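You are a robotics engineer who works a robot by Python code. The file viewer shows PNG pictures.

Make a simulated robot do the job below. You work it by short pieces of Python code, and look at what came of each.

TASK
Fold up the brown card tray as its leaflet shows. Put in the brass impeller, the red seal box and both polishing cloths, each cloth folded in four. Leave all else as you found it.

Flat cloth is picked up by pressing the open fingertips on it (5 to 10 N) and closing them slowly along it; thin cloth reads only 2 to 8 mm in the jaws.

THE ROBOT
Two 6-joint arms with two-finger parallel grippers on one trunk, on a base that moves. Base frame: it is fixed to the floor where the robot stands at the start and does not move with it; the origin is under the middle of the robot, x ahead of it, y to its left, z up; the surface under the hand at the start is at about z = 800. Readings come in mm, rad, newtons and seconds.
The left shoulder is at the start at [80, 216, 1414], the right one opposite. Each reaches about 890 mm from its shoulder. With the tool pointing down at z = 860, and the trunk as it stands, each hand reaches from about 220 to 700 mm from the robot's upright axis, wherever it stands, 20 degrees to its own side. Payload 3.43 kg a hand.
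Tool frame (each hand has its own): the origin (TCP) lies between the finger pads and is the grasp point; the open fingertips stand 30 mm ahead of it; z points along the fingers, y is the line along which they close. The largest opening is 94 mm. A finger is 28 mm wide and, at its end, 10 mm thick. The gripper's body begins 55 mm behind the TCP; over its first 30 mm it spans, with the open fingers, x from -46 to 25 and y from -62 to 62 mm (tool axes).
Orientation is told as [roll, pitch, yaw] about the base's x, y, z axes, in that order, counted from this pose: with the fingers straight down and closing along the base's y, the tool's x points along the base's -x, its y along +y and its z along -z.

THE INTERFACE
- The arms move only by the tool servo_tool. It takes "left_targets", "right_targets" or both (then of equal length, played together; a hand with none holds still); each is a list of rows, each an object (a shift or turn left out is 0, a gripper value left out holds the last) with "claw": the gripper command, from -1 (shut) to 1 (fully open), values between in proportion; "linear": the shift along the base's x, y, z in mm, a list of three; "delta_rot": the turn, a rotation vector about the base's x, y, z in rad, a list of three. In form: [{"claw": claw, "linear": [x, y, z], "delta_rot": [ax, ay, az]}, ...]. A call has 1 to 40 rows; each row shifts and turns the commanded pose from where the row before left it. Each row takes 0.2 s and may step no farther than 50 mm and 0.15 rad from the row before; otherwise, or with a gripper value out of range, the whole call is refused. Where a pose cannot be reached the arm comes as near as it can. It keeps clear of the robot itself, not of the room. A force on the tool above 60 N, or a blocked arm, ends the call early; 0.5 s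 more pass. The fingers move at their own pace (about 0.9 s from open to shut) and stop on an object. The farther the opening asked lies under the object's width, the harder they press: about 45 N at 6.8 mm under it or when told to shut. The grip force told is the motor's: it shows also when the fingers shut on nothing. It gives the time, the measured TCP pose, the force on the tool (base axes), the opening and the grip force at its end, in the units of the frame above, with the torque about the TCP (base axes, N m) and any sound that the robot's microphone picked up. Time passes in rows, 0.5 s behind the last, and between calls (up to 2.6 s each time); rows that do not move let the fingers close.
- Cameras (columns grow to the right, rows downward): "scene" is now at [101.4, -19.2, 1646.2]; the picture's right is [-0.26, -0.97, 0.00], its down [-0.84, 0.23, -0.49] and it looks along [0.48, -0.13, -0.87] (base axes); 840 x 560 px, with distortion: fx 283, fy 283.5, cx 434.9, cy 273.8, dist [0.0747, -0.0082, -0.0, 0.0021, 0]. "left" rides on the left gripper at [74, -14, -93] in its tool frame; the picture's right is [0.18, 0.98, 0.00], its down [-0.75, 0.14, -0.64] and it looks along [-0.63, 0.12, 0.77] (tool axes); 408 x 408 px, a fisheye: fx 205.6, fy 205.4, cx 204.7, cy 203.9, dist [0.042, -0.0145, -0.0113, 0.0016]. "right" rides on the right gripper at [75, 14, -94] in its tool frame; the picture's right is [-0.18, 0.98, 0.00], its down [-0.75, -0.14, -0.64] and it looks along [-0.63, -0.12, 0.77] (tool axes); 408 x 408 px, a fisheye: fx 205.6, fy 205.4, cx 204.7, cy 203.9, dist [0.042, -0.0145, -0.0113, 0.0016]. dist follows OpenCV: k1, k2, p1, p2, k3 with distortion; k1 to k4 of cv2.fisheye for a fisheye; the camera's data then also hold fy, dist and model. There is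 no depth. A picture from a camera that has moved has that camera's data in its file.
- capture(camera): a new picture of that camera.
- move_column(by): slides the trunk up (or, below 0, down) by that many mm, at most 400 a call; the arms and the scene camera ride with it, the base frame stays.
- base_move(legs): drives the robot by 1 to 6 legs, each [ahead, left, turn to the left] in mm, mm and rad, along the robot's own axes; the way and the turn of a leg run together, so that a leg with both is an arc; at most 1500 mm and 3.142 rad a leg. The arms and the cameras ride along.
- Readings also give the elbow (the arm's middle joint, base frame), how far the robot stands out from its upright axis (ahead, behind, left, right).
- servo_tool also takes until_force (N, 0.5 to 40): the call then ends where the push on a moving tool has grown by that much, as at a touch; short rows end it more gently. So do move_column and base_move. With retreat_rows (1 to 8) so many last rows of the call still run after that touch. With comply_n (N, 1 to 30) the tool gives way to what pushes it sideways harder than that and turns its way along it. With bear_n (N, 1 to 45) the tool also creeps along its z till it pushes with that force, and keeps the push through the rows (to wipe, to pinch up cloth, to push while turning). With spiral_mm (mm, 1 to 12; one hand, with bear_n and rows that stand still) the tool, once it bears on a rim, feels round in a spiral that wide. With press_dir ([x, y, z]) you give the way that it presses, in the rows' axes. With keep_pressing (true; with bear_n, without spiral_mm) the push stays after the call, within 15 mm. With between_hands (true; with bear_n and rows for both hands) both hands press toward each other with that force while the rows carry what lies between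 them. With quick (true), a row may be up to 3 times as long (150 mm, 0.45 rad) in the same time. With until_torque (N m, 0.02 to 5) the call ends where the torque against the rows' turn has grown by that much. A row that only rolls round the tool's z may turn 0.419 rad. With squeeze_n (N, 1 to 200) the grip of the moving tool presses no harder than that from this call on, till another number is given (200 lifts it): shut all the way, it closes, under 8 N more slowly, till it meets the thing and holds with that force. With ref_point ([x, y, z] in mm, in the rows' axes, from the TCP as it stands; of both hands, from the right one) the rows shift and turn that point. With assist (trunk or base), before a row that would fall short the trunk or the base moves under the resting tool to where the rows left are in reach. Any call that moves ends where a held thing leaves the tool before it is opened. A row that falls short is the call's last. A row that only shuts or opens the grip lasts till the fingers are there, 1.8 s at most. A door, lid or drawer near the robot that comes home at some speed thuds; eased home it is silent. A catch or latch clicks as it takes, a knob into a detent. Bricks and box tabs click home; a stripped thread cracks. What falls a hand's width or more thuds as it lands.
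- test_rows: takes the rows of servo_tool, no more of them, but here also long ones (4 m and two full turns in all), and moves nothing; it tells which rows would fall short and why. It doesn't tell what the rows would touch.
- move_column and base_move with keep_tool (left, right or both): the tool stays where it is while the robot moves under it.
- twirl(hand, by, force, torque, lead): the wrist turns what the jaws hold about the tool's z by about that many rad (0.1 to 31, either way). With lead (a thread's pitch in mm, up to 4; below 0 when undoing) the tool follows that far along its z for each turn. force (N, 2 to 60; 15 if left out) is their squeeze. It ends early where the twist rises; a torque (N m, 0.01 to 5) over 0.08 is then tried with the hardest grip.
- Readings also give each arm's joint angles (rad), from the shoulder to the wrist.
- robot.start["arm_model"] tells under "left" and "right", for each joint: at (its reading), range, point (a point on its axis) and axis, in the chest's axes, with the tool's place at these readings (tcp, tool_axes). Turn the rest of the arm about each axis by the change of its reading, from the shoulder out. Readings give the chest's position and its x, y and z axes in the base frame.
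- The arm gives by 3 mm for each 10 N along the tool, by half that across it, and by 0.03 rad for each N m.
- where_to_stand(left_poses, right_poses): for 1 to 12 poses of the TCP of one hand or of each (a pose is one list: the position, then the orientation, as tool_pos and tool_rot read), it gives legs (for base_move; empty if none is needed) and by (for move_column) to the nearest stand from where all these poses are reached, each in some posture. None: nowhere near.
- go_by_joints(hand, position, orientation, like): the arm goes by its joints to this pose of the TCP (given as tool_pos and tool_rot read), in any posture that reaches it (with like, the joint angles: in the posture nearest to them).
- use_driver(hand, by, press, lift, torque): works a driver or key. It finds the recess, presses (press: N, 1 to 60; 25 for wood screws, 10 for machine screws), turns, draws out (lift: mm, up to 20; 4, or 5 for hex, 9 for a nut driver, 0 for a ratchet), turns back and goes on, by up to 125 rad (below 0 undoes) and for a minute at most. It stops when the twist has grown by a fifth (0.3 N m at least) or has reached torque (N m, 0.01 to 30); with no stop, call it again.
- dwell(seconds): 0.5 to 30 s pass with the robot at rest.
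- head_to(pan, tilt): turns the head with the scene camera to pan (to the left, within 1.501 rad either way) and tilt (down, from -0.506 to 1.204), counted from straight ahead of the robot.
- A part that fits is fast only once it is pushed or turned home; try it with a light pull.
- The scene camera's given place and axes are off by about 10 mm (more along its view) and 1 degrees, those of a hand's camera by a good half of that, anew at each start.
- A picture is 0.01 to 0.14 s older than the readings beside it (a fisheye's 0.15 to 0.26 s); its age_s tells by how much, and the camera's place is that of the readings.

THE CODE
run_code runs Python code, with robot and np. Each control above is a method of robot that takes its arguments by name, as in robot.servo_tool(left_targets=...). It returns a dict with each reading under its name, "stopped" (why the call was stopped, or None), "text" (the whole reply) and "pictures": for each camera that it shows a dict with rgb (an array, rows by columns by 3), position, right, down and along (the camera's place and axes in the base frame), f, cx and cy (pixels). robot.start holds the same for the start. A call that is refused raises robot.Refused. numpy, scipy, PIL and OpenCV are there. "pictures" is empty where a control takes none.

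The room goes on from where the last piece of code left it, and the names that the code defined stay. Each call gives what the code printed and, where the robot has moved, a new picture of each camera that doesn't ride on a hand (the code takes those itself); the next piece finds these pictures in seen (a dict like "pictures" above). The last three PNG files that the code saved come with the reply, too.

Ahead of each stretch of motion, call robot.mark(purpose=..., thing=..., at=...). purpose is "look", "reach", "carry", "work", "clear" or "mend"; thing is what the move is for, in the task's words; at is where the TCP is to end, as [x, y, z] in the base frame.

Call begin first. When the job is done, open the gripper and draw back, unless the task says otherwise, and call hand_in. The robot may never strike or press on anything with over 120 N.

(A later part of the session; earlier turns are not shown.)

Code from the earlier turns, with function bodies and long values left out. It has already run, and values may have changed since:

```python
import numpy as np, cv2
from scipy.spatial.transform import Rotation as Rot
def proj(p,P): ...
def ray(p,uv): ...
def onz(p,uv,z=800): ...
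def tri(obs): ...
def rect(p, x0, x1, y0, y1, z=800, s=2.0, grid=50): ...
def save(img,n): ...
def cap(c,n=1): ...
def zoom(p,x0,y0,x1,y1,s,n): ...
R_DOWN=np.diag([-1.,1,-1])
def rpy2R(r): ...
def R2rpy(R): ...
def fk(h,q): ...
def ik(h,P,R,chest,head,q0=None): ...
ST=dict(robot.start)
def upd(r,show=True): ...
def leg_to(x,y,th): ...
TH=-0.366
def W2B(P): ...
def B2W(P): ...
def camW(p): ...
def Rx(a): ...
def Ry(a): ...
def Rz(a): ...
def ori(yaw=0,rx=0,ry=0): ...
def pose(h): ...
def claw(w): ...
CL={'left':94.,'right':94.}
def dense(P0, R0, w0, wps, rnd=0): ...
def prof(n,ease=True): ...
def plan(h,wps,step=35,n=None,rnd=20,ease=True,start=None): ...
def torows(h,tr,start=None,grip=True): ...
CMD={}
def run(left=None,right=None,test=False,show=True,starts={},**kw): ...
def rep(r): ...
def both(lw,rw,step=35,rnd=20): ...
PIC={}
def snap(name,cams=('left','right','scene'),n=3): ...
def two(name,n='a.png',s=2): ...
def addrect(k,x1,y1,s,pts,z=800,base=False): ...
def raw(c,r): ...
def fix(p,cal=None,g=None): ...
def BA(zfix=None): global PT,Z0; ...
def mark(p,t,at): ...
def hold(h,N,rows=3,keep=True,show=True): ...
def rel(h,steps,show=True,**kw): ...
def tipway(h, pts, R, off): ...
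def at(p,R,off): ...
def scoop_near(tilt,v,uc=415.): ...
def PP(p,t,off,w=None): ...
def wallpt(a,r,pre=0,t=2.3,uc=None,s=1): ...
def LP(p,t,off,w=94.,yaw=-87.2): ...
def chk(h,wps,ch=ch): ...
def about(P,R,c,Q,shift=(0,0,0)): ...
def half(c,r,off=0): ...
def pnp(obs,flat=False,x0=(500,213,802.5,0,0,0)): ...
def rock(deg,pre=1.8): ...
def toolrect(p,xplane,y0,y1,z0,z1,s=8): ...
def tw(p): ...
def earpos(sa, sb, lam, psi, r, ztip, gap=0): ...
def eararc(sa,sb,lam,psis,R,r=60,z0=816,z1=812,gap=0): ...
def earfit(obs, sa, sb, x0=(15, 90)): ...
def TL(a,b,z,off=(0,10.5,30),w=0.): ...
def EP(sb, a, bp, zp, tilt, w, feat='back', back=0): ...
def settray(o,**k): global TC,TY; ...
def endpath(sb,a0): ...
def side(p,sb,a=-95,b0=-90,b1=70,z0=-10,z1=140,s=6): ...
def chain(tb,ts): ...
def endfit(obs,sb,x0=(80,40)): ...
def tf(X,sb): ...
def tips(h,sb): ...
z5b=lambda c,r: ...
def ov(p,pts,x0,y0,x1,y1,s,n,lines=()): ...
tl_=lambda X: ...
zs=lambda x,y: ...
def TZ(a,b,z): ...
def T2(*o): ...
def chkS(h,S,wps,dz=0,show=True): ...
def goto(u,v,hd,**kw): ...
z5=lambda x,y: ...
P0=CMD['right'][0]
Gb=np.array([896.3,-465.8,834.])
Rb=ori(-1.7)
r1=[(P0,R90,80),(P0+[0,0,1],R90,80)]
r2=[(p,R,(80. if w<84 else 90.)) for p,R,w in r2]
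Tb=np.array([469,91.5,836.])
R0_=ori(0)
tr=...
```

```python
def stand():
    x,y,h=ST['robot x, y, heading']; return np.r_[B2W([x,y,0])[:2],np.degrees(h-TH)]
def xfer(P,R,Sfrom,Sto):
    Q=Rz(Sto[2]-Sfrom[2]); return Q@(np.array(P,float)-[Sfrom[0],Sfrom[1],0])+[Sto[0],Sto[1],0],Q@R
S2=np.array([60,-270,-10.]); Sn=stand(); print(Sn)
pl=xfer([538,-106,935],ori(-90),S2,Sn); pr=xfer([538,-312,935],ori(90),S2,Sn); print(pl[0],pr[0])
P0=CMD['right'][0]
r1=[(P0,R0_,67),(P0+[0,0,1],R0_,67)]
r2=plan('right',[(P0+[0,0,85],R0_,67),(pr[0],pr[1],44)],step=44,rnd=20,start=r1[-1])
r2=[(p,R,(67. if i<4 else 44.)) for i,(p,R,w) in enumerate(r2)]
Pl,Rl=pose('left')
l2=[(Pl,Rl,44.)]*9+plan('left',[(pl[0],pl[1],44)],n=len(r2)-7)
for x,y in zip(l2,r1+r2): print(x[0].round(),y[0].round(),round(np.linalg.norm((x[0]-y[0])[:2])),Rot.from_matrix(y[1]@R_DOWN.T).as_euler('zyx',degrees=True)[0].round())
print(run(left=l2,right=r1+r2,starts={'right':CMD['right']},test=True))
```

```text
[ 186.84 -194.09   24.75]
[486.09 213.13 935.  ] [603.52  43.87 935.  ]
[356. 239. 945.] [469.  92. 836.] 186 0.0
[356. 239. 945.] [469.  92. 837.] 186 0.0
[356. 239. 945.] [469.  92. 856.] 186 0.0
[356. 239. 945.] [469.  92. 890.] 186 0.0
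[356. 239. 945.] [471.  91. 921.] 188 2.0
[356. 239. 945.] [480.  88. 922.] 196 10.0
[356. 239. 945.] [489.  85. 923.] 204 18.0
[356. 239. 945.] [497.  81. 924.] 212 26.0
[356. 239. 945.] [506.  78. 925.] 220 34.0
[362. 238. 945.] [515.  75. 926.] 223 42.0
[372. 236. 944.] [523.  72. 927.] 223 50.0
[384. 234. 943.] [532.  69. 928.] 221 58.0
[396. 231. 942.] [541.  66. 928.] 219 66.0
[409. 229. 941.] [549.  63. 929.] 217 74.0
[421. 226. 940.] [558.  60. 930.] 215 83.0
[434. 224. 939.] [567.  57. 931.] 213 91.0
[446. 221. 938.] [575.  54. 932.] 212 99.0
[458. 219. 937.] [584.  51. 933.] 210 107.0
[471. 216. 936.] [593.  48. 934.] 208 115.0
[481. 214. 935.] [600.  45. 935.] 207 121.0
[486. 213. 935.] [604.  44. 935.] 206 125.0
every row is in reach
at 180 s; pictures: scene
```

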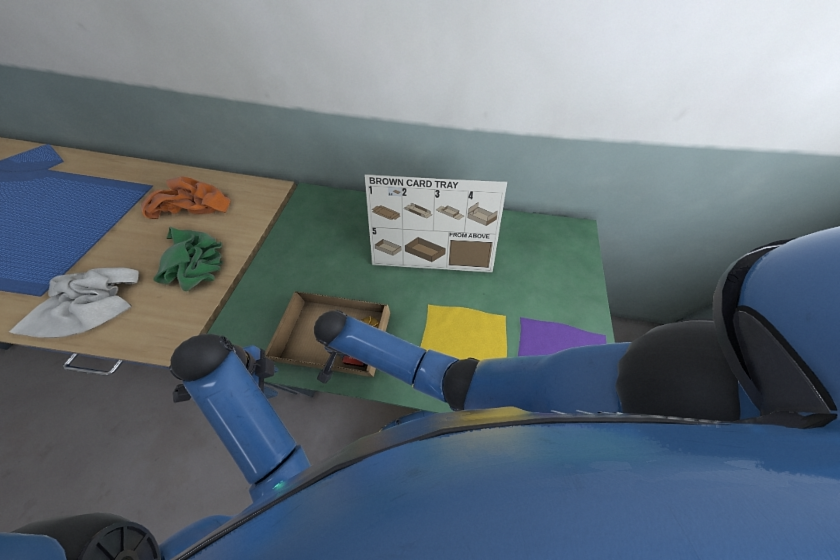

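```python
mark('clear','red seal box',pr[0])
r=run(left=l2,right=r1+r2,starts={'right':CMD['right']})
mark('reach','yellow polishing cloth',[538,-312,935])
r=goto(*S2)
snap('k1',n=4); two('k1'); zoom(PIC['k1s'],150,130,650,430,2.6,'b.png')
```

```text
t 185.5 stopped: None | left joints allow a turn about the tool's z of: [1.396, -4.363] / right joints allow a turn about the tool's z of: [4.189, -1.745] / stops so far: 1, the hardest at 60 N
   left [487.  212.5 934.9] yaw,ry,rx [-55.2   0.2   0.2] F [-1.5  0.7  0.3] T [-0.2  -0.3   0.21] w 43.9 0.1
   right [604.5  44.2 933.9] yaw,ry,rx [124.6   0.1   0.3] F [ 0.4 -0.4 -1.3] T [0.38 0.25 0.  ] w 42.9 0.0
leg [-137.63  -59.91   -0.61]
t 188.1 stopped: None | stops so far: 1, the hardest at 60 N
   left [ 536.8 -106.6  935.2] yaw,ry,rx [-90.   -0.    0.3] F [-0.1  0.4 -0.7] T [-0.02 -0.29  0.19] w 43.9 0.0
   right [ 537.6 -312.   934.2] yaw,ry,rx [89.8 -0.1  0.3] F [-0.6 -0.9 -1.6] T [ 0.36  0.01 -0.01] w 42.9 0.1
now [  57.2 -273.6    0. ] -10.0
at 188 s; pictures: scene, a.png, b.png
```

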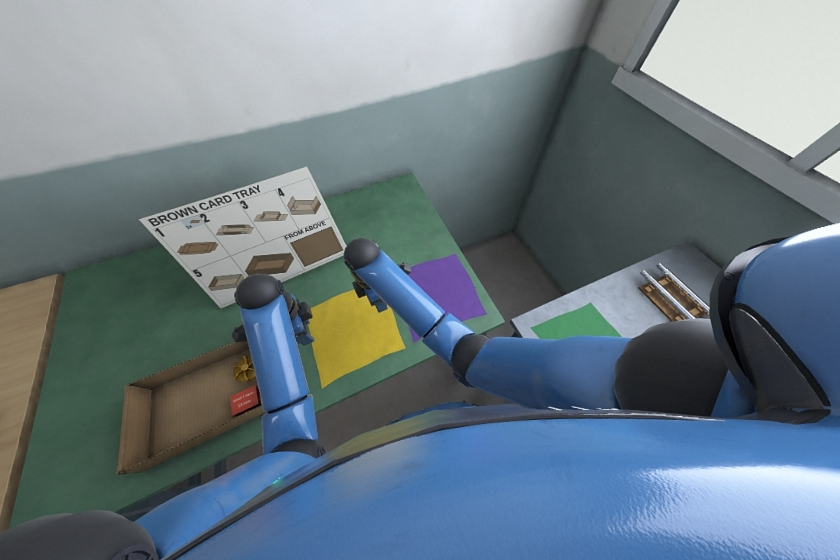

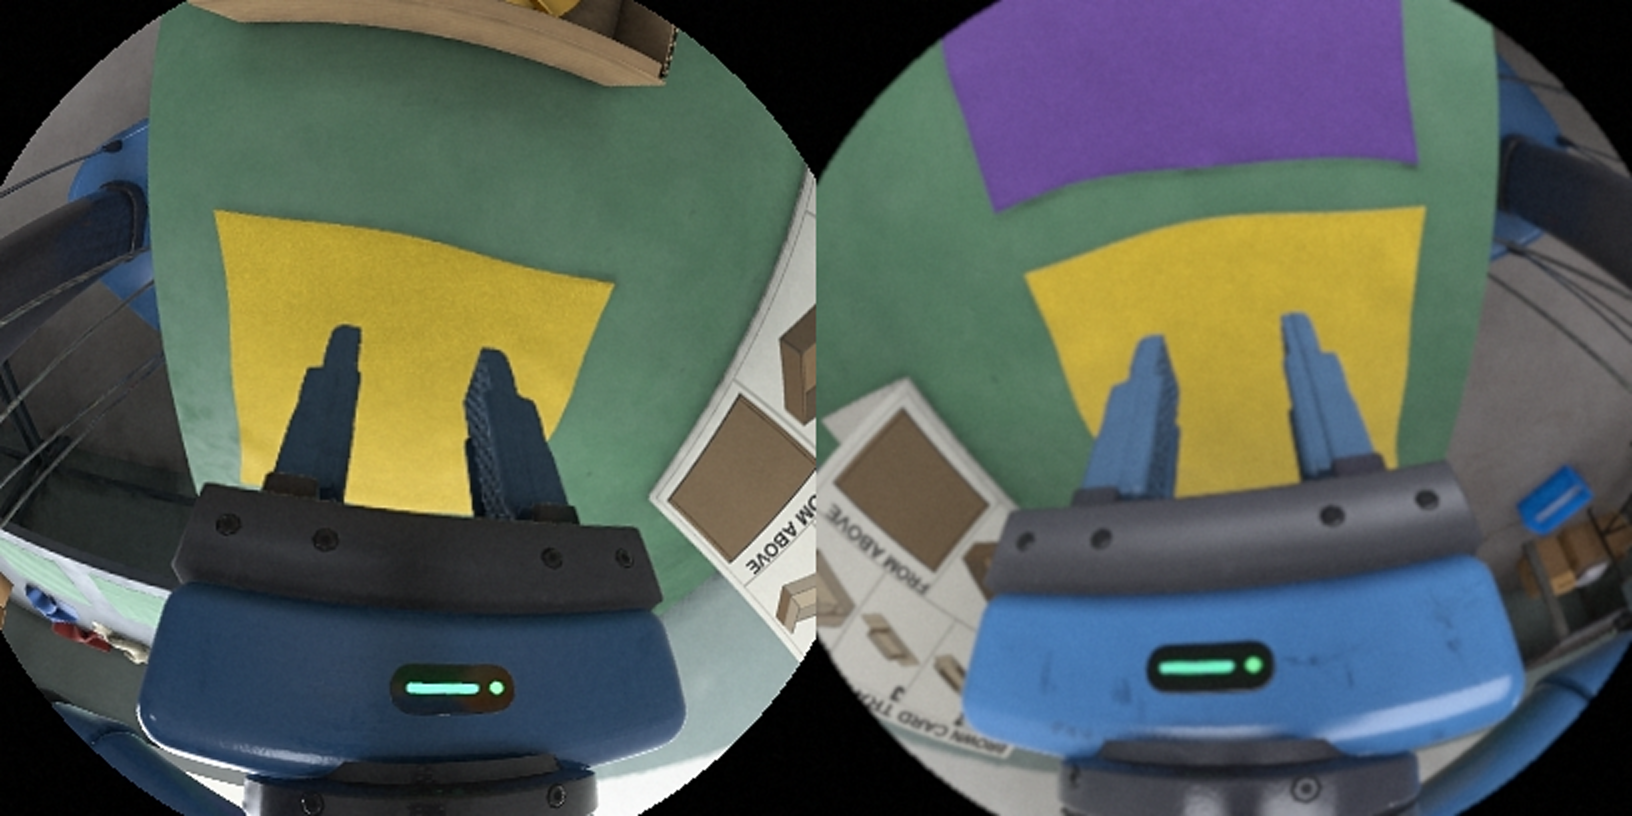

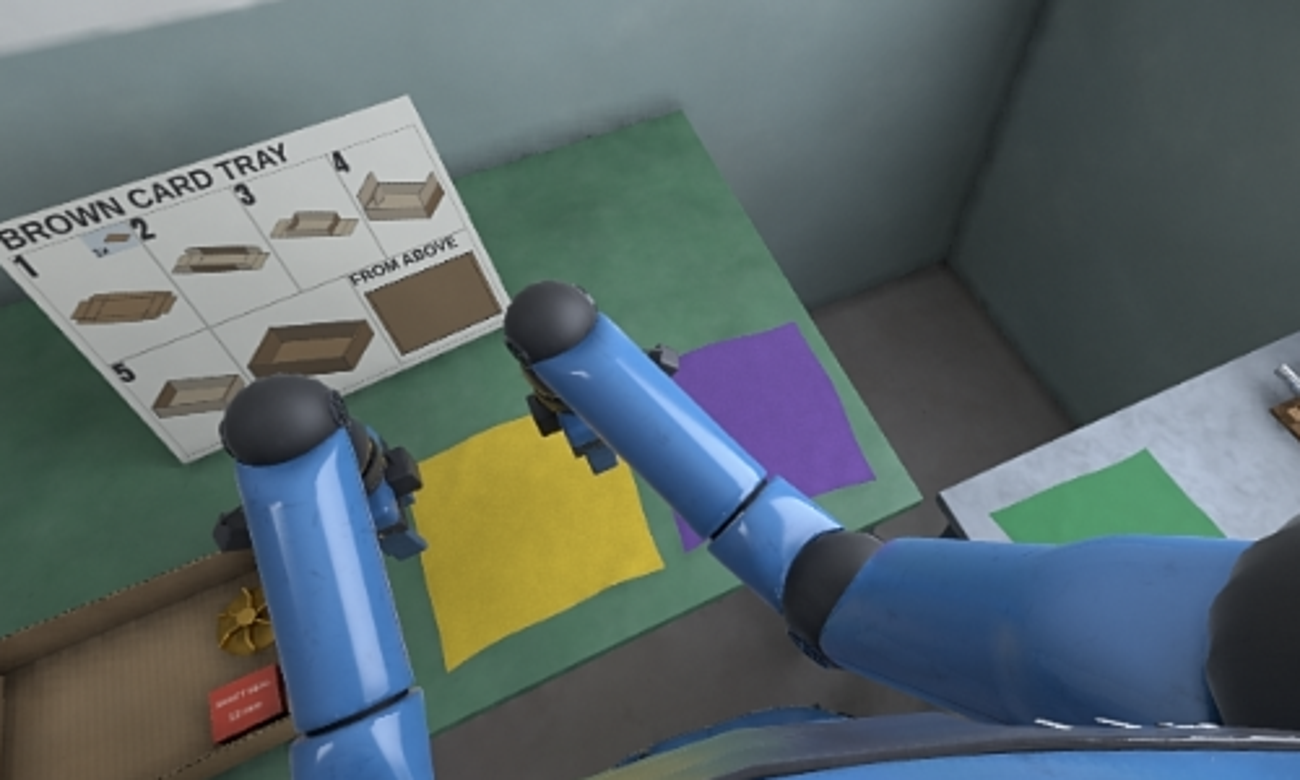

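```python
zoom(PIC['k1s'],500,220,760,360,5,'a.png'); zoom(PIC['k1l'],0,240,110,360,8,'b.png')
ql,qr=fix(PIC['k1l']),fix(PIC['k1r'])
for nm,q,c,o in [('yNL',ql,(214,210),0),('yFL',ql,(614,284),0),('yLmid',ql,(420,238),0),('yNR',qr,(1425,206),816),('yFR',qr,(1025,274),816),('yRmid',qr,(1220,215),816),('pFL',qr,(996,212),816),('pNL',qr,(1417,164),816)]:
    print(nm,onz(q,half(*c,o),801.5).round(1))
save(np.hstack([rect(ql,380,700,-360,-40,801.5,2),rect(qr,380,700,-360,-40,801.5,2)]),'c.png')
```

```text
yNL [[412.  -80.9 801.5]]
yFL [[665.7 -83.1 801.5]]
yLmid [[536.7 -83.5 801.5]]
yNR [[ 412.1 -331.9  801.5]]
yFR [[ 665.6 -334.1  801.5]]
yRmid [[ 535.6 -340.7  801.5]]
pFL [[ 668.1 -379.3  801.5]]
pNL [[ 417.2 -358.3  801.5]]
at 188 s; pictures: a.png, b.png, c.png
```

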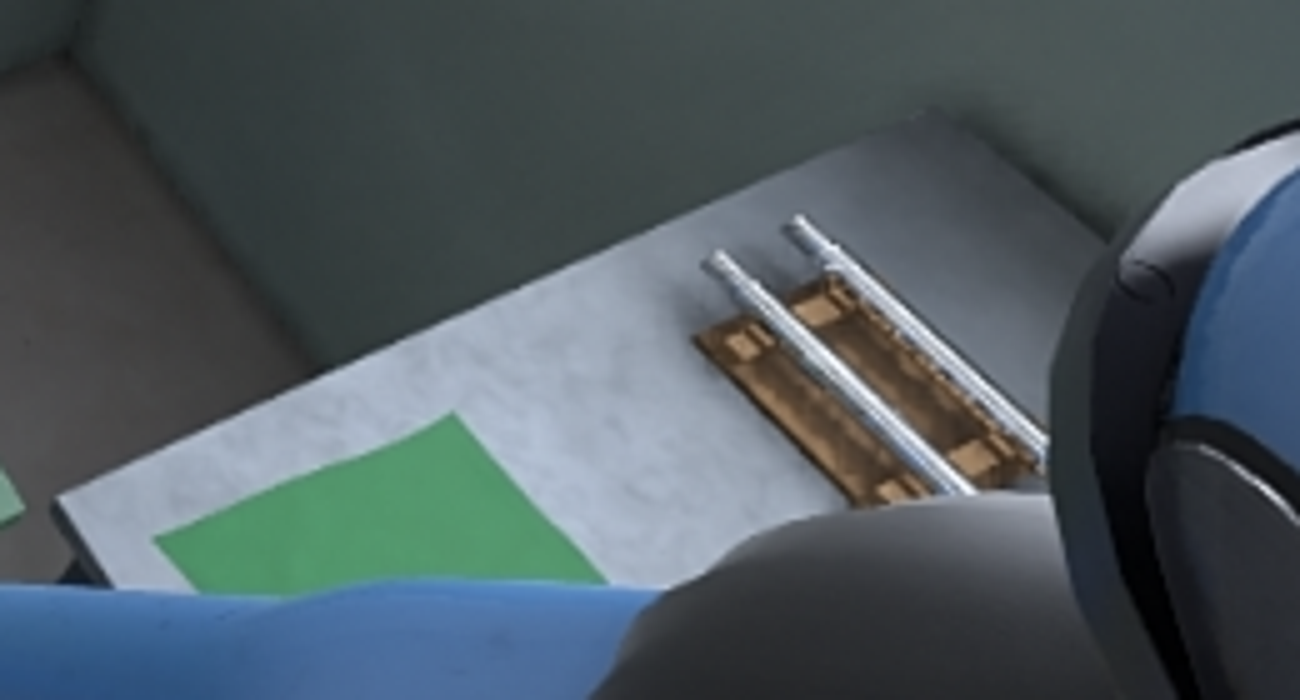

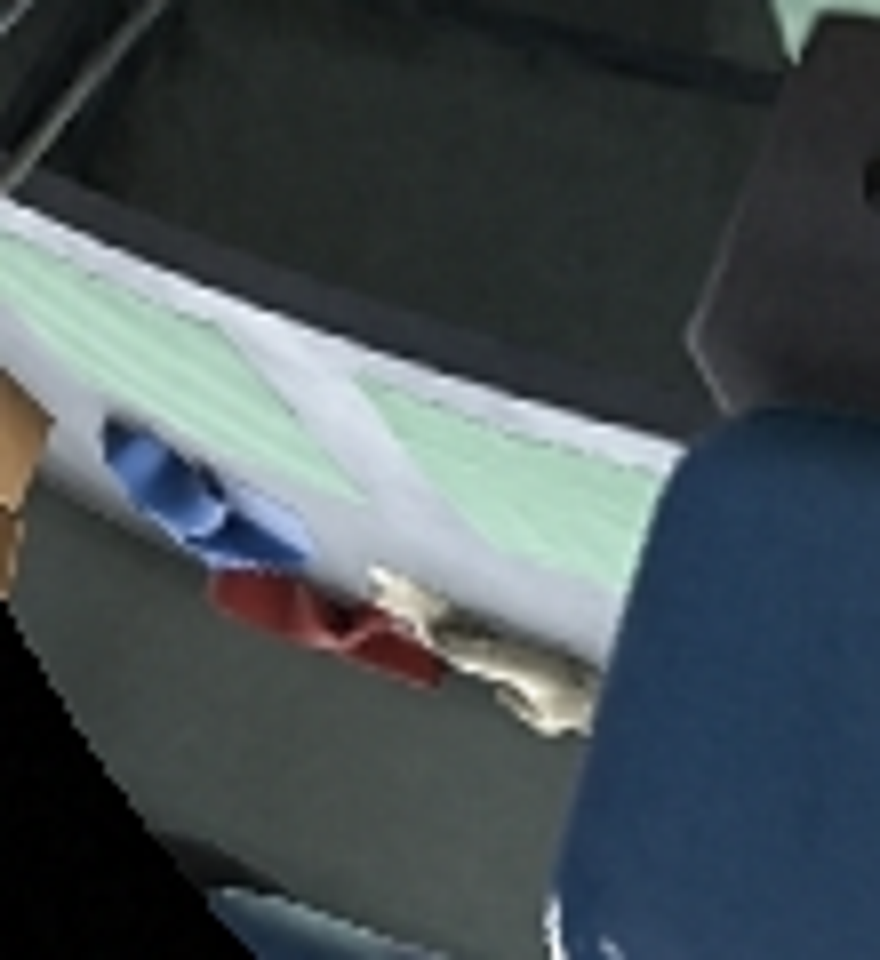

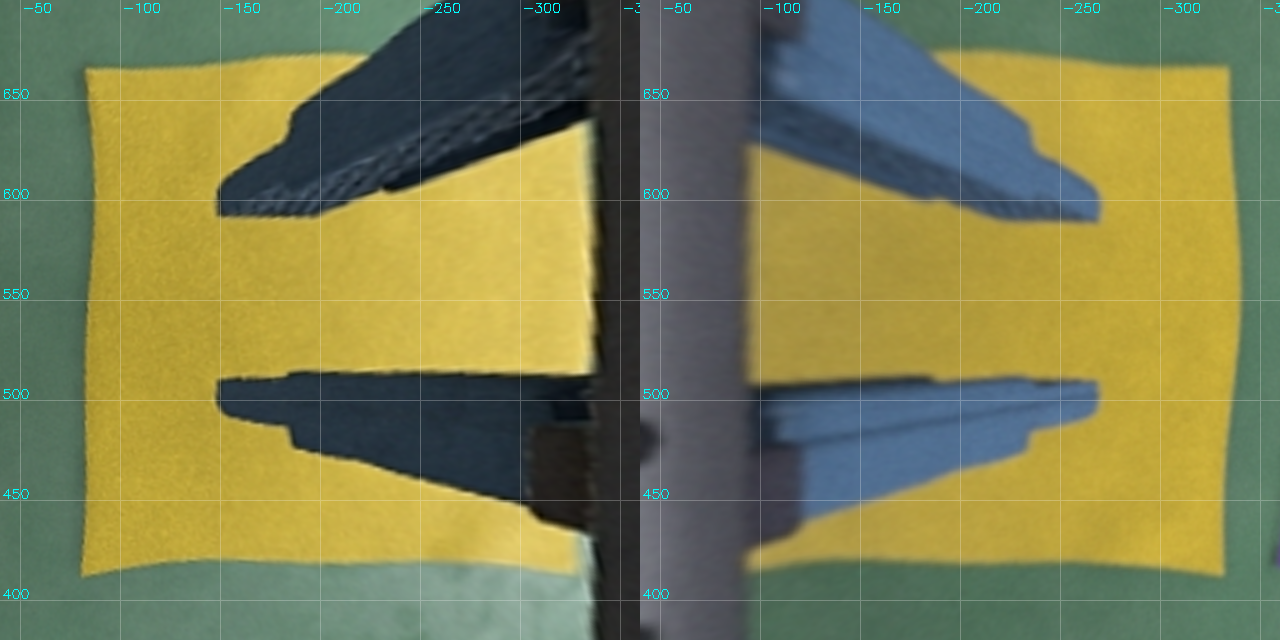

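```python
RL,RR=ori(-90),ori(90)
GL=np.array([541,-108,833.]); GR=np.array([541,-318,833.])
mark('reach','yellow polishing cloth',GR)
r=run(left=plan('left',[(GL,RL,44)],step=34),right=plan('right',[(GR,RR,44)],step=34))
snap('k2',cams=('left','right'))
def pinch(hands,w0=44,N=8,sq=25,step=7,pre=2):
    ws=[None]*pre+list(np.arange(w0-step,11,-step))+[0,0,0]
    rows=[({'linear':[0,0,0]} if w is None else {'linear':[0,0,0],'claw':claw(w) if w>0 else -1}) for w in ws]
    r=robot.servo_tool(**{h+'_targets':rows for h in hands},bear_n=N,squeeze_n=sq); upd(r,False); rep(r)
    for h in hands: CL[h]=0.
    return r
mark('work','yellow polishing cloth: pinch up its middle line',GR)
r=pinch(('left','right'))
snap('k3'); two('k3'); zoom(PIC['k3s'],260,230,480,400,5,'b.png')
```

```text
t 189.3 stopped: None | left joints allow a turn about the tool's z of: [1.396, -4.363] / right joints allow a turn about the tool's z of: [4.189, -1.745] / stops so far: 1, the hardest at 60 N
   left [ 541.3 -107.8  832.7] yaw,ry,rx [-90.    0.1   0.3] F [-1.  -0.6  0.8] T [-0.05 -0.23  0.31] w 43.9 0.1
   right [ 541.1 -318.5  833.1] yaw,ry,rx [89.8 -0.1  0.4] F [ 1.1 -1.   0.3] T [0.46 0.3  0.12] w 42.9 0.0
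t 193.0 stopped: None | left_mean force: [-1.36, -0.5, 7.25] / right_mean force: [-0.5, -1.39, 7.28] / left joints allow a turn about the tool's z of: [1.396, -4.363] / right joints allow a turn about the tool's z of: [4.189, -1.745] / stops so far: 1, the hardest at 60 N
   left [ 541.5 -107.9  831.9] yaw,ry,rx [-90.1  -0.2   0.1] F [ 0.1 -1.2  7.4] T [ 0.03 -0.15  0.2 ] w 2.5 26.9
   right [ 540.7 -317.6  831.7] yaw,ry,rx [89.9 -0.2 -0. ] F [-1.2 -1.4  6.9] T [ 0.4   0.29 -0.09] w 2.6 25.8
at 193 s; pictures: scene, a.png, b.png
```

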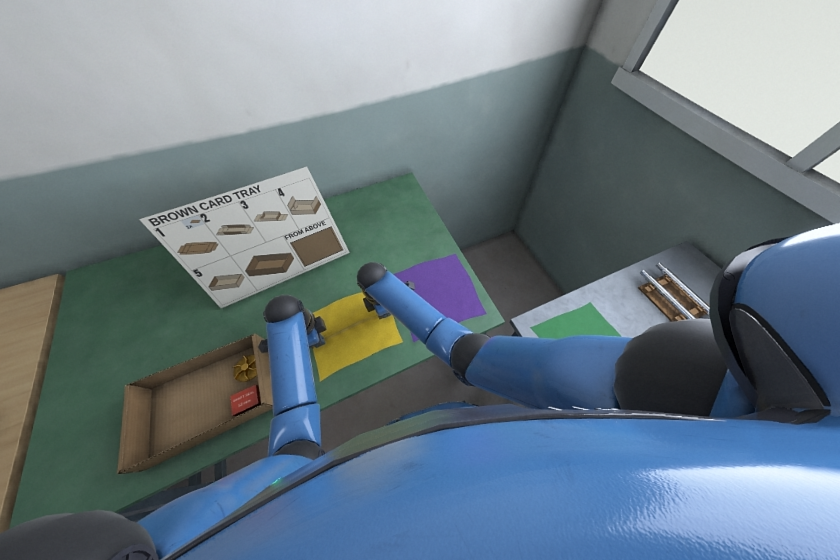

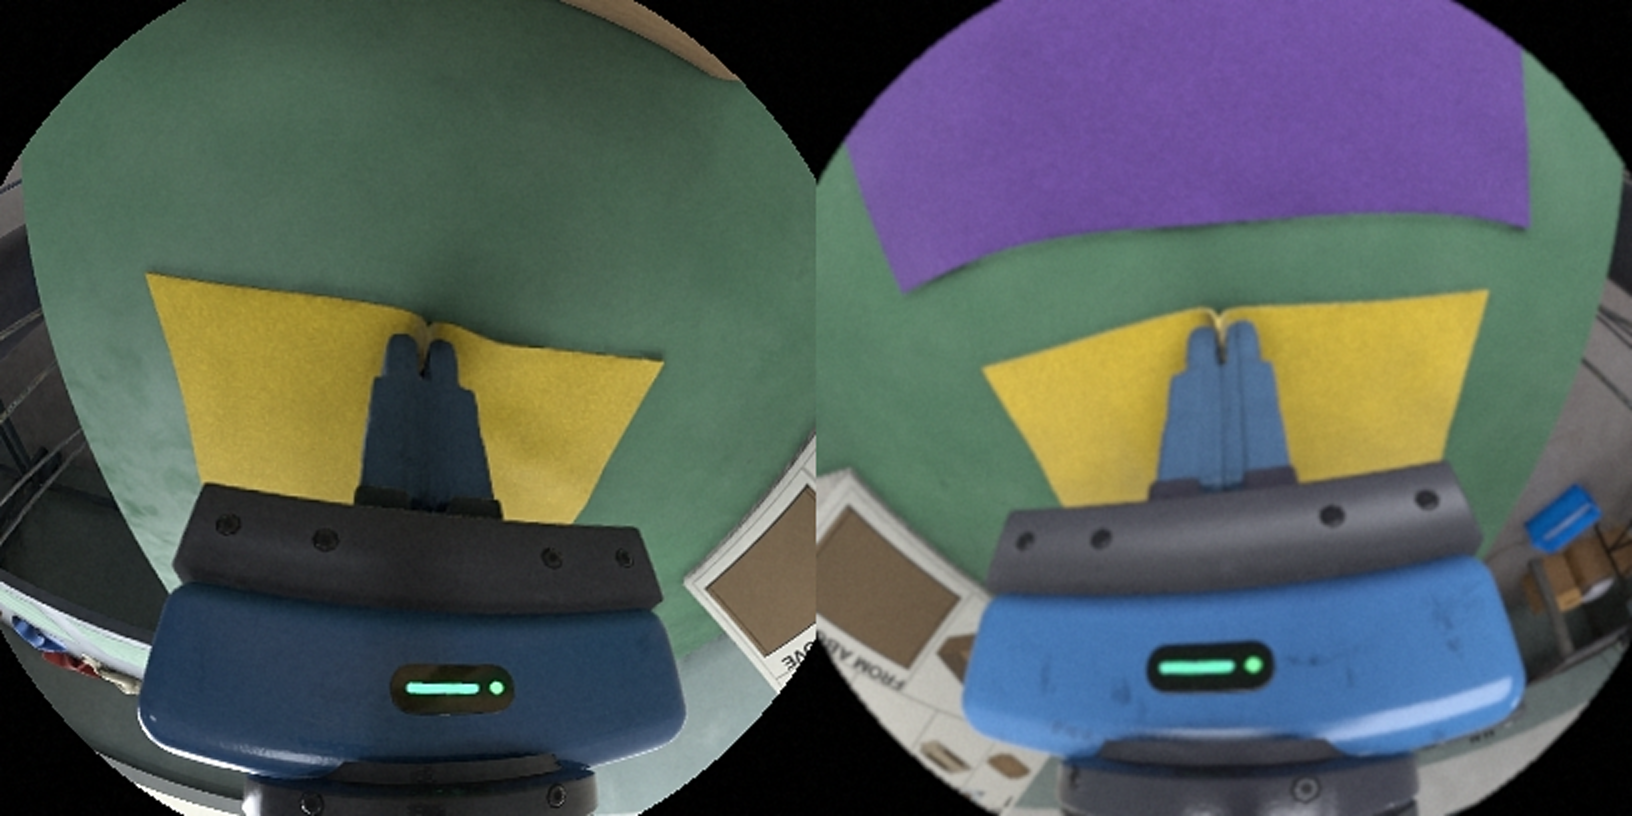

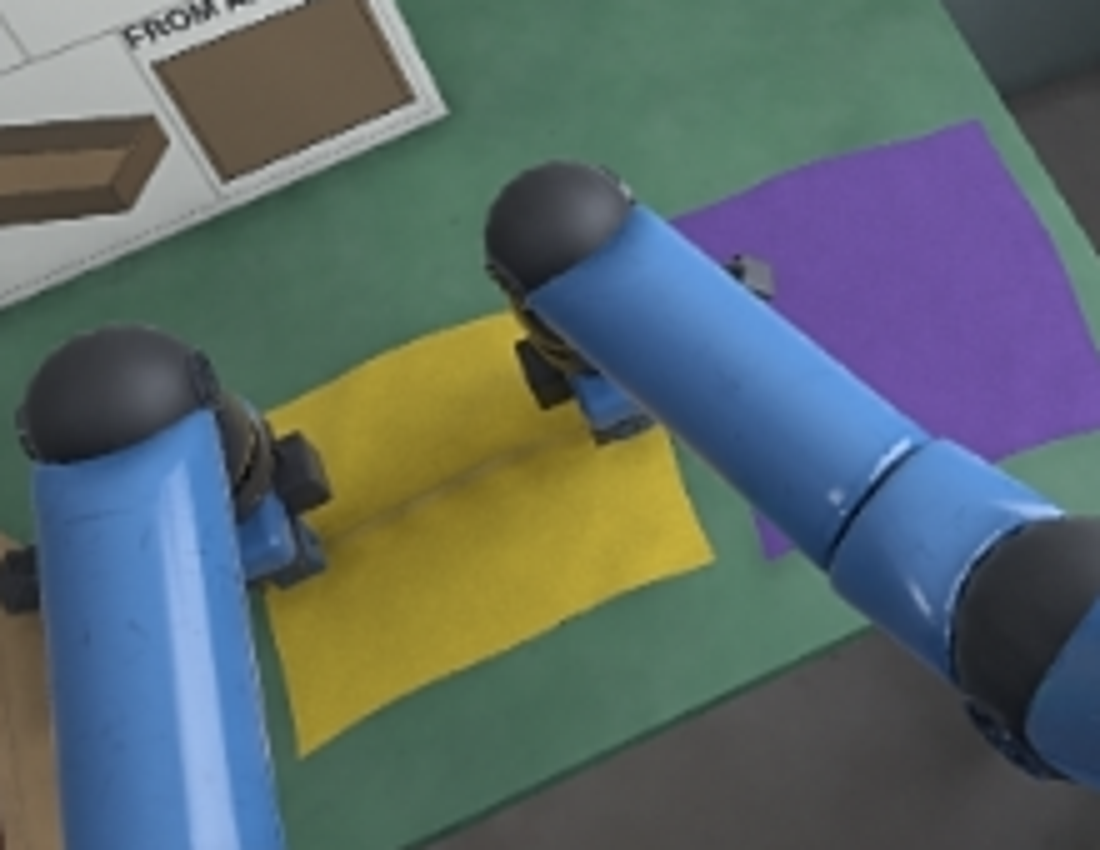

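```python
ql,qr=fix(PIC['k3l']),fix(PIC['k3r'])
for nm,q,c,o in [('yNL',ql,(146,273),0),('yFL',ql,(664,362),0),('yNR',qr,(1488,290),816),('yFR',qr,(982,367),816)]:
    print(nm,onz(q,half(*c,o),801.5).round(1))
def two_h(path,sep=(-108,-318)):
    return dict(left=[(np.array([u,sep[0],z]),ori(-90,0,t),w) for u,z,t,w in path],right=[(np.array([u,sep[1],z]),ori(90,0,t),w) for u,z,t,w in path])
up=[(541,840,0,0),(541,858,0,0),(542,882,0,0),(546,906,0,0),(556,929,0,0),(575,946,0,0),(598,954,0,0),(615,955,0,0),(622,955,0,0)]
st={'left':(pose('left')[0]+[0,0,-3],RL,0),'right':(pose('right')[0]+[0,0,-3],RR,0)}
down=[(618,945,0,0),(606,931,-3,0),(586,912,-6,0),(564,893,-10,0),(542,874,-14,0),(520,856,-18,0),(502,843,-20,0),(492,837,-20,0)]
print(run(**two_h(up+down),starts=st,test=True))
mark('work','yellow polishing cloth: fold in half',[492,-318,837])
r=run(**two_h(up),starts=st)
snap('k4'); two('k4'); zoom(PIC['k4s'],240,200,480,400,4.5,'b.png')
```

```text
yNL [[433.3 -80.  801.5]]
yFL [[647.2 -83.  801.5]]
yNR [[ 433.  -331.3  801.5]]
yFR [[ 649.1 -333.4  801.5]]
every row is in reach
t 195.3 stopped: None | left joints allow a turn about the tool's z of: [1.396, -4.363] / right joints allow a turn about the tool's z of: [4.189, -1.745] / stops so far: 1, the hardest at 60 N
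   left [ 621.5 -108.6  954.8] yaw,ry,rx [-90.1   0.1   0.1] F [-0.6 -1.2 -0.7] T [-0.03 -0.17  0.08] w 2.5 26.8
   right [ 622.2 -318.2  954.3] yaw,ry,rx [89.9 -0.1 -0. ] F [ 0.3 -0.4 -0.1] T [ 0.31  0.24 -0.04] w 2.5 25.0
at 196 s; pictures: scene, a.png, b.png
```

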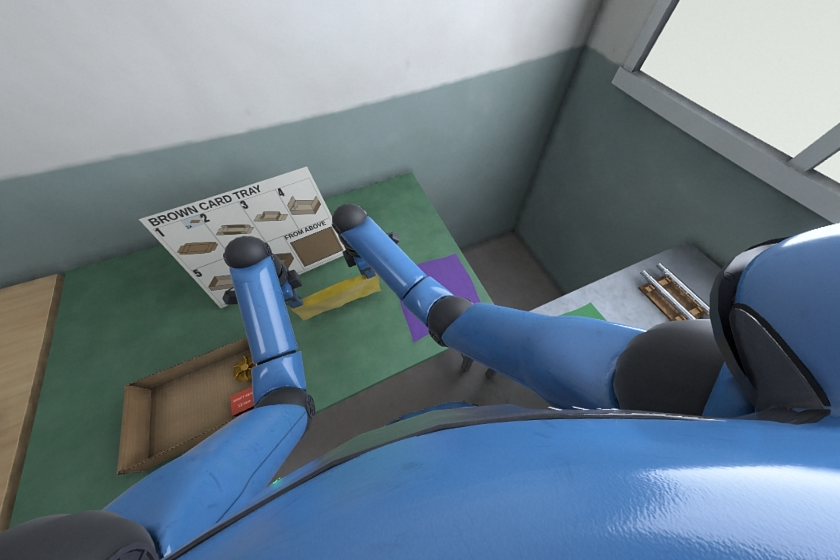

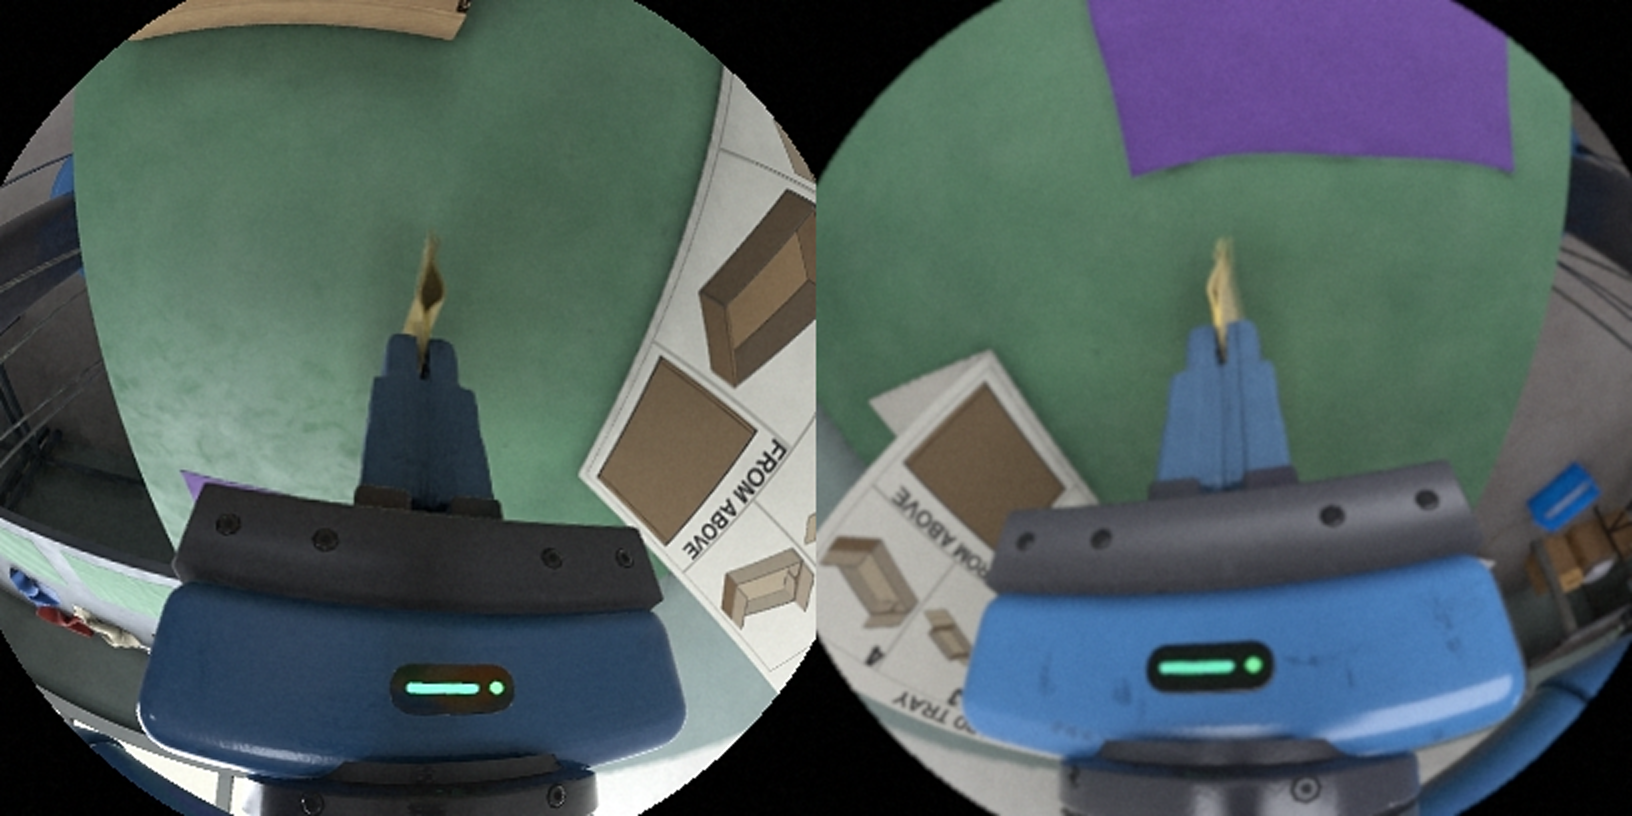

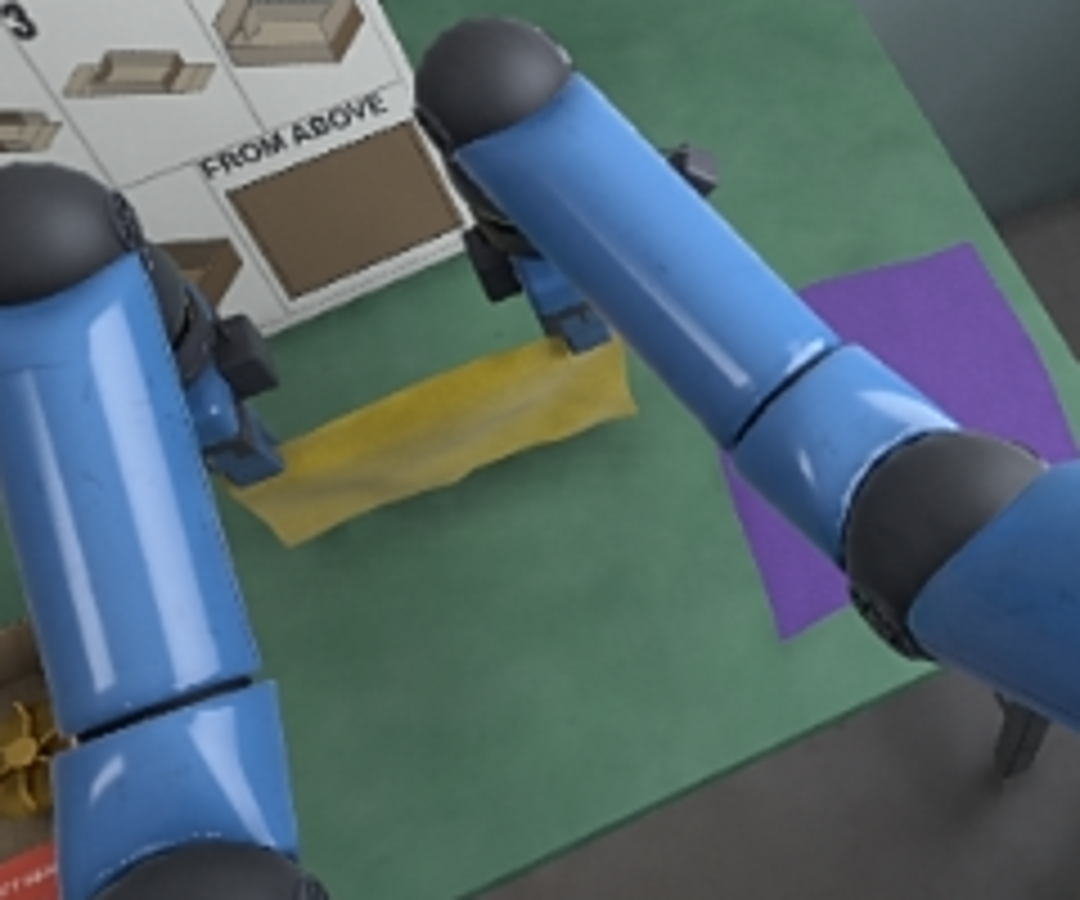

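```python
down=[(617,946,0,0),(602,932,-3,0),(581,913,-7,0),(558,894,-11,0),(535,874,-15,0),(514,856,-19,0),(497,843,-22,0),(487,836.5,-22,0)]
st={'left':CMD['left'],'right':CMD['right']}
print(run(**two_h(down),starts=st,test=True))
r=run(**two_h(down),starts=st)
snap('k5'); two('k5'); zoom(PIC['k5s'],240,230,480,430,4.5,'b.png')
```

```text
every row is in reach
t 198.4 stopped: None | left joints allow a turn about the tool's z of: [1.571, -4.363] / right joints allow a turn about the tool's z of: [4.014, -1.92] / stops so far: 1, the hardest at 60 N
   left [ 486.2 -107.9  835.5] yaw,ry,rx [-90.  -21.8   0.2] F [-0.7  0.3 -1.2] T [-0.18 -0.36  0.17] w 2.5 27.5
   right [ 487.5 -318.   836.2] yaw,ry,rx [ 89.9 -22.    0.1] F [ 0.2  2.5 -1.7] T [ 0.08  0.3  -0.05] w 2.5 25.3
at 198 s; pictures: scene, a.png, b.png
```

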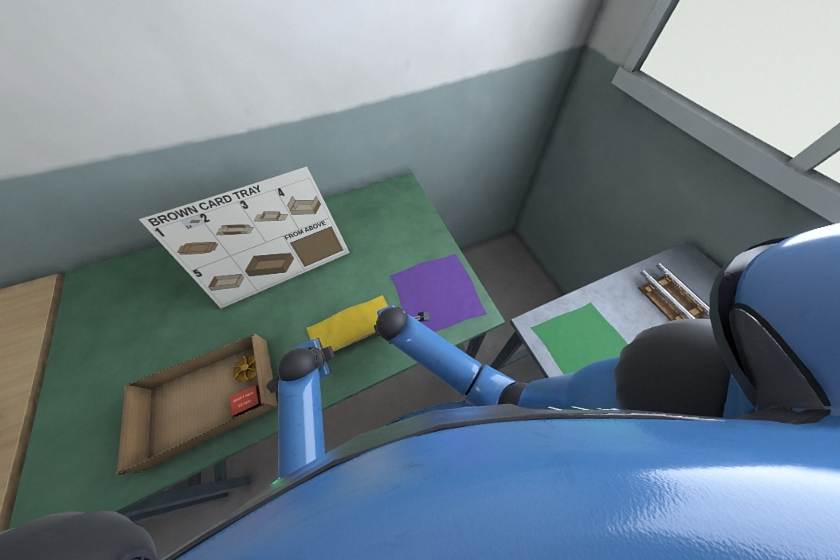

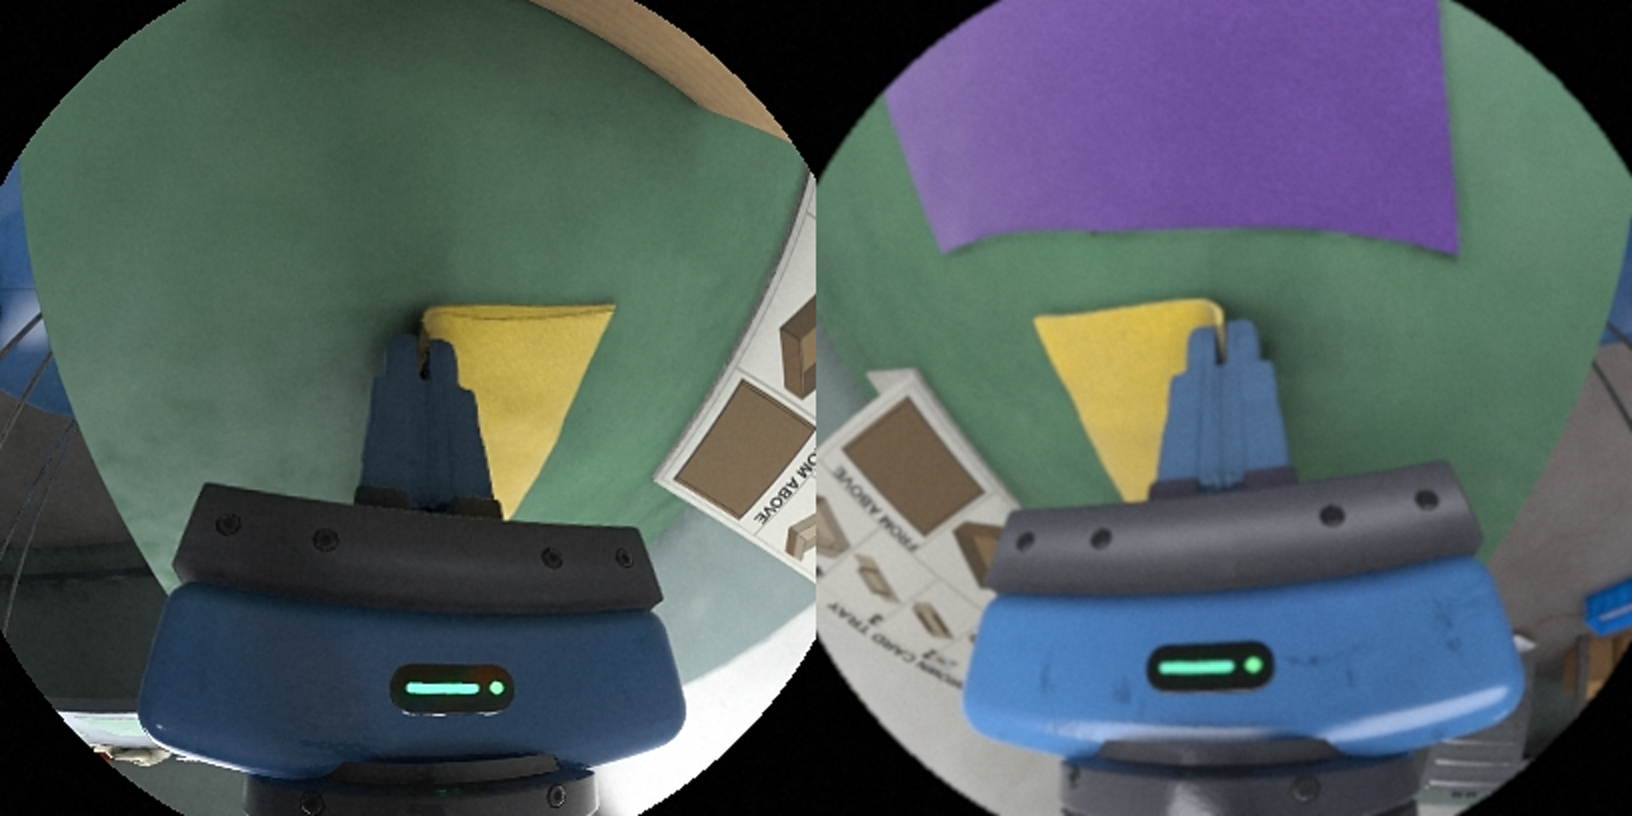

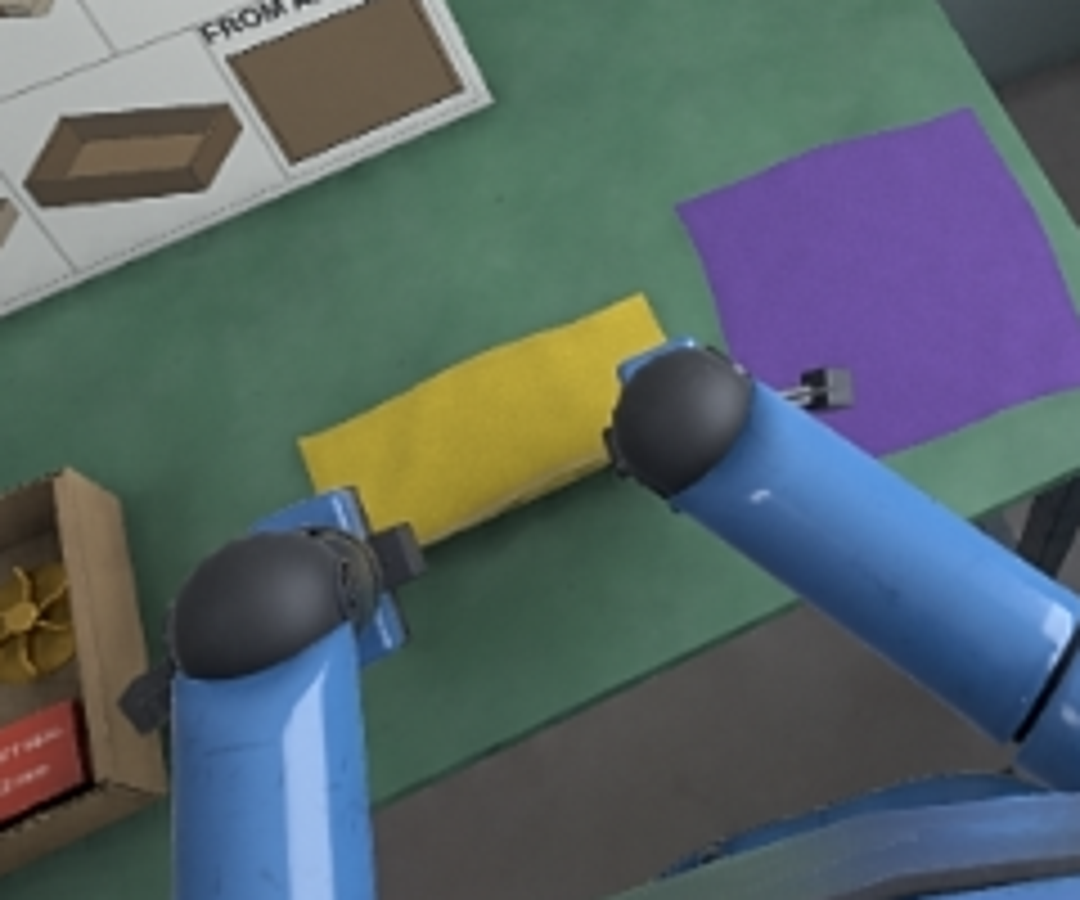

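```python
def pair(u,v,z,phi,s,tau=0,lean=0,w=0.):
    # (u,v,z): middle between the two fingertip centres; phi: direction from right to left hand; tau: hands lean apart; lean: fingers point toward phi-90
    out={}
    for h,sg in (('left',1),('right',-1)):
        R=Rz(phi-90)@Ry(-lean)@Rx(-sg*tau)@Rz(-sg*90)@R_DOWN
        tip=np.array([u,v,z],float)+Rz(phi-90)@[0,sg*s,0]
        out[h]=(tip-R@[0,0,30],R,w)
    return out
def pairs(L): 
    ps=[pair(*x) for x in L]; return dict(left=[p['left'] for p in ps],right=[p['right'] for p in ps])
print(pair(497,-213,808,90,105,0,22)['left'][0],CMD['left'][0])
st={'left':CMD['left'],'right':CMD['right']}
for phi,s,tau in [(90,50,0),(90,46,6),(90,42,10),(120,46,6),(120,42,10),(120,42,14),(135,42,14),(150,42,14),(150,42,20),(180,42,20),(180,42,26),(60,42,10),(45,42,14)]:
    t=run(**pairs([(540,-210,900,90,105,0,0,40),(540,-210,880,phi,105,tau,0,40),(540,-210,860,phi,s,tau,0,40),(540,-210,805,phi,s,tau,0,40)]),starts=st,test=True)
    print(phi,s,tau,':',t[:330].replace('\n',' | '))
```

```text
[ 485.76 -108.    835.82] [ 487.  -108.   836.5]
90 50 0 : every row is in reach
90 46 6 : every row is in reach
90 42 10 : every row is in reach
120 46 6 : every row is in reach
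120 42 10 : every row is in reach
120 42 14 : every row is in reach
135 42 14 : every row is in reach
150 42 14 : right hand would fall short: row 4 (row 4: the arm is stretched; short by 12.0 mm and 0.0 rad; the last pose is in reach with the trunk moved by -150.0 mm; with assist the robot looks for a place from which the rows are in reach)
150 42 20 : right hand would fall short: row 2, 3, 4 (row 2: the arm is stretched; short by 14.0 mm and 0.122 rad; the last pose is in reach with the trunk moved by -50.0 mm; with assist the robot looks for a place from which the rows are in reach)
180 42 20 : right hand would fall short: row 2, 3, 4 (row 2: the arm is stretched; short by 52.0 mm and 0.524 rad; the last pose is in reach with the trunk moved by -150.0 mm; with assist the robot looks for a place from which the rows are in reach)
180 42 26 : right hand would fall short: row 2, 3, 4 (row 2: the arm is stretched; short by 62.0 mm and 0.628 rad; the last pose is in reach with the trunk moved by -200.0 mm; with assist the robot looks for a place from which the rows are in reach)
60 42 10 : every row is in reach
45 42 14 : every row is in reach
at 198 s; pictures: scene
```

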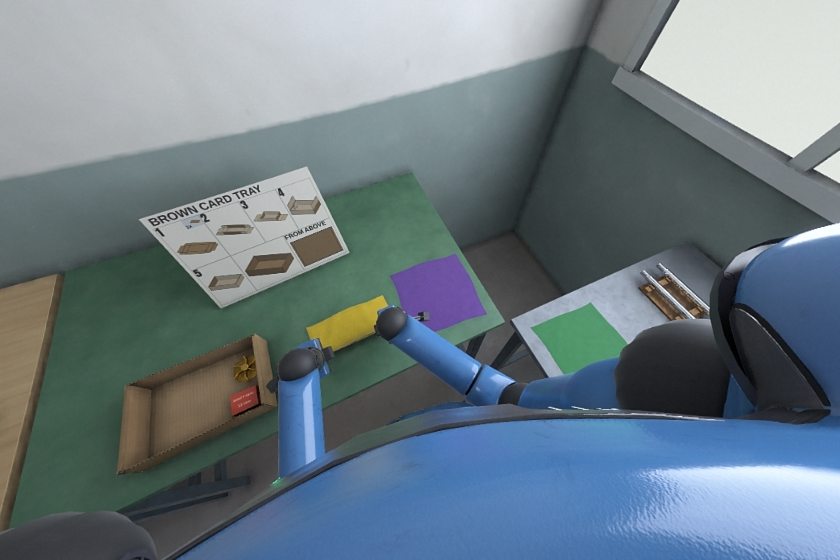

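```python
for phi,s,tau in [(90,46,0),(90,40,0),(90,30,0),(90,10,0),(180,42,0),(180,50,6),(180,42,12)]:
    t=run(**pairs([(540,-210,900,90,105,0,0,40),(520,-210,880,phi,105,tau,0,40),(520,-210,860,phi,s,tau,0,40),(520,-210,805,phi,s,tau,0,40)]),starts=st,test=True)
    print(phi,s,tau,':',t[:400].replace('\n',' | '))
zoom(PIC['k3s'],250,250,430,400,6,'a.png'); zoom(PIC['f7r'],300,100,408,260,6,'b.png'); zoom(PIC['f6r'],300,80,408,240,6,'c.png')
```

```text
90 46 0 : every row is in reach
90 40 0 : every row is in reach
90 30 0 : left hand would fall short: row 3, 4 (row 3: the arm would meet the other arm; short by 11.0 mm and 0.0 rad; another posture of the arm reaches the last pose; with assist the robot looks for a place from which the rows are in reach) | right hand would fall short: row 3, 4 (row 3: the arm would meet the other arm; short by 10.0 mm and 0.0 rad; another posture of the arm reaches the last pose; with as
90 10 0 : left hand would fall short: row 3, 4 (row 3: the arm would meet the other arm; short by 26.0 mm and 0.0 rad; another posture of the arm reaches the last pose; with assist the robot looks for a place from which the rows are in reach) | right hand would fall short: row 3, 4 (row 3: the arm would meet the other arm; short by 36.0 mm and 0.0 rad; another posture of the arm reaches the last pose; with as
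180 42 0 : left hand would fall short: row 3 (row 3: the arm would meet the other arm; short by 41.0 mm and 0.0 rad; another posture of the arm reaches the last pose; with assist the robot looks for a place from which the rows are in reach) | right hand would fall short: row 3 (row 3: the arm would meet the other arm; short by 23.0 mm and 0.0 rad; another posture of the arm reaches the last pose; with assist t
180 50 6 : left hand would fall short: row 3 (row 3: the arm would meet the other arm; short by 6.0 mm and 0.0 rad; another posture of the arm reaches the last pose; with assist the robot looks for a place from which the rows are in reach) | right hand would fall short: row 2 (row 2: the arm is stretched; short by 5.0 mm and 0.052 rad; another posture of the arm reaches the last pose; with assist the robot loo
180 42 12 : right hand would fall short: row 2, 3, 4 (row 2: the arm is stretched; short by 22.0 mm and 0.227 rad; the last pose is in reach with the trunk moved by -150.0 mm; with assist the robot looks for a place from which the rows are in reach)
at 198 s; pictures: scene, a.png, b.png, c.png
```

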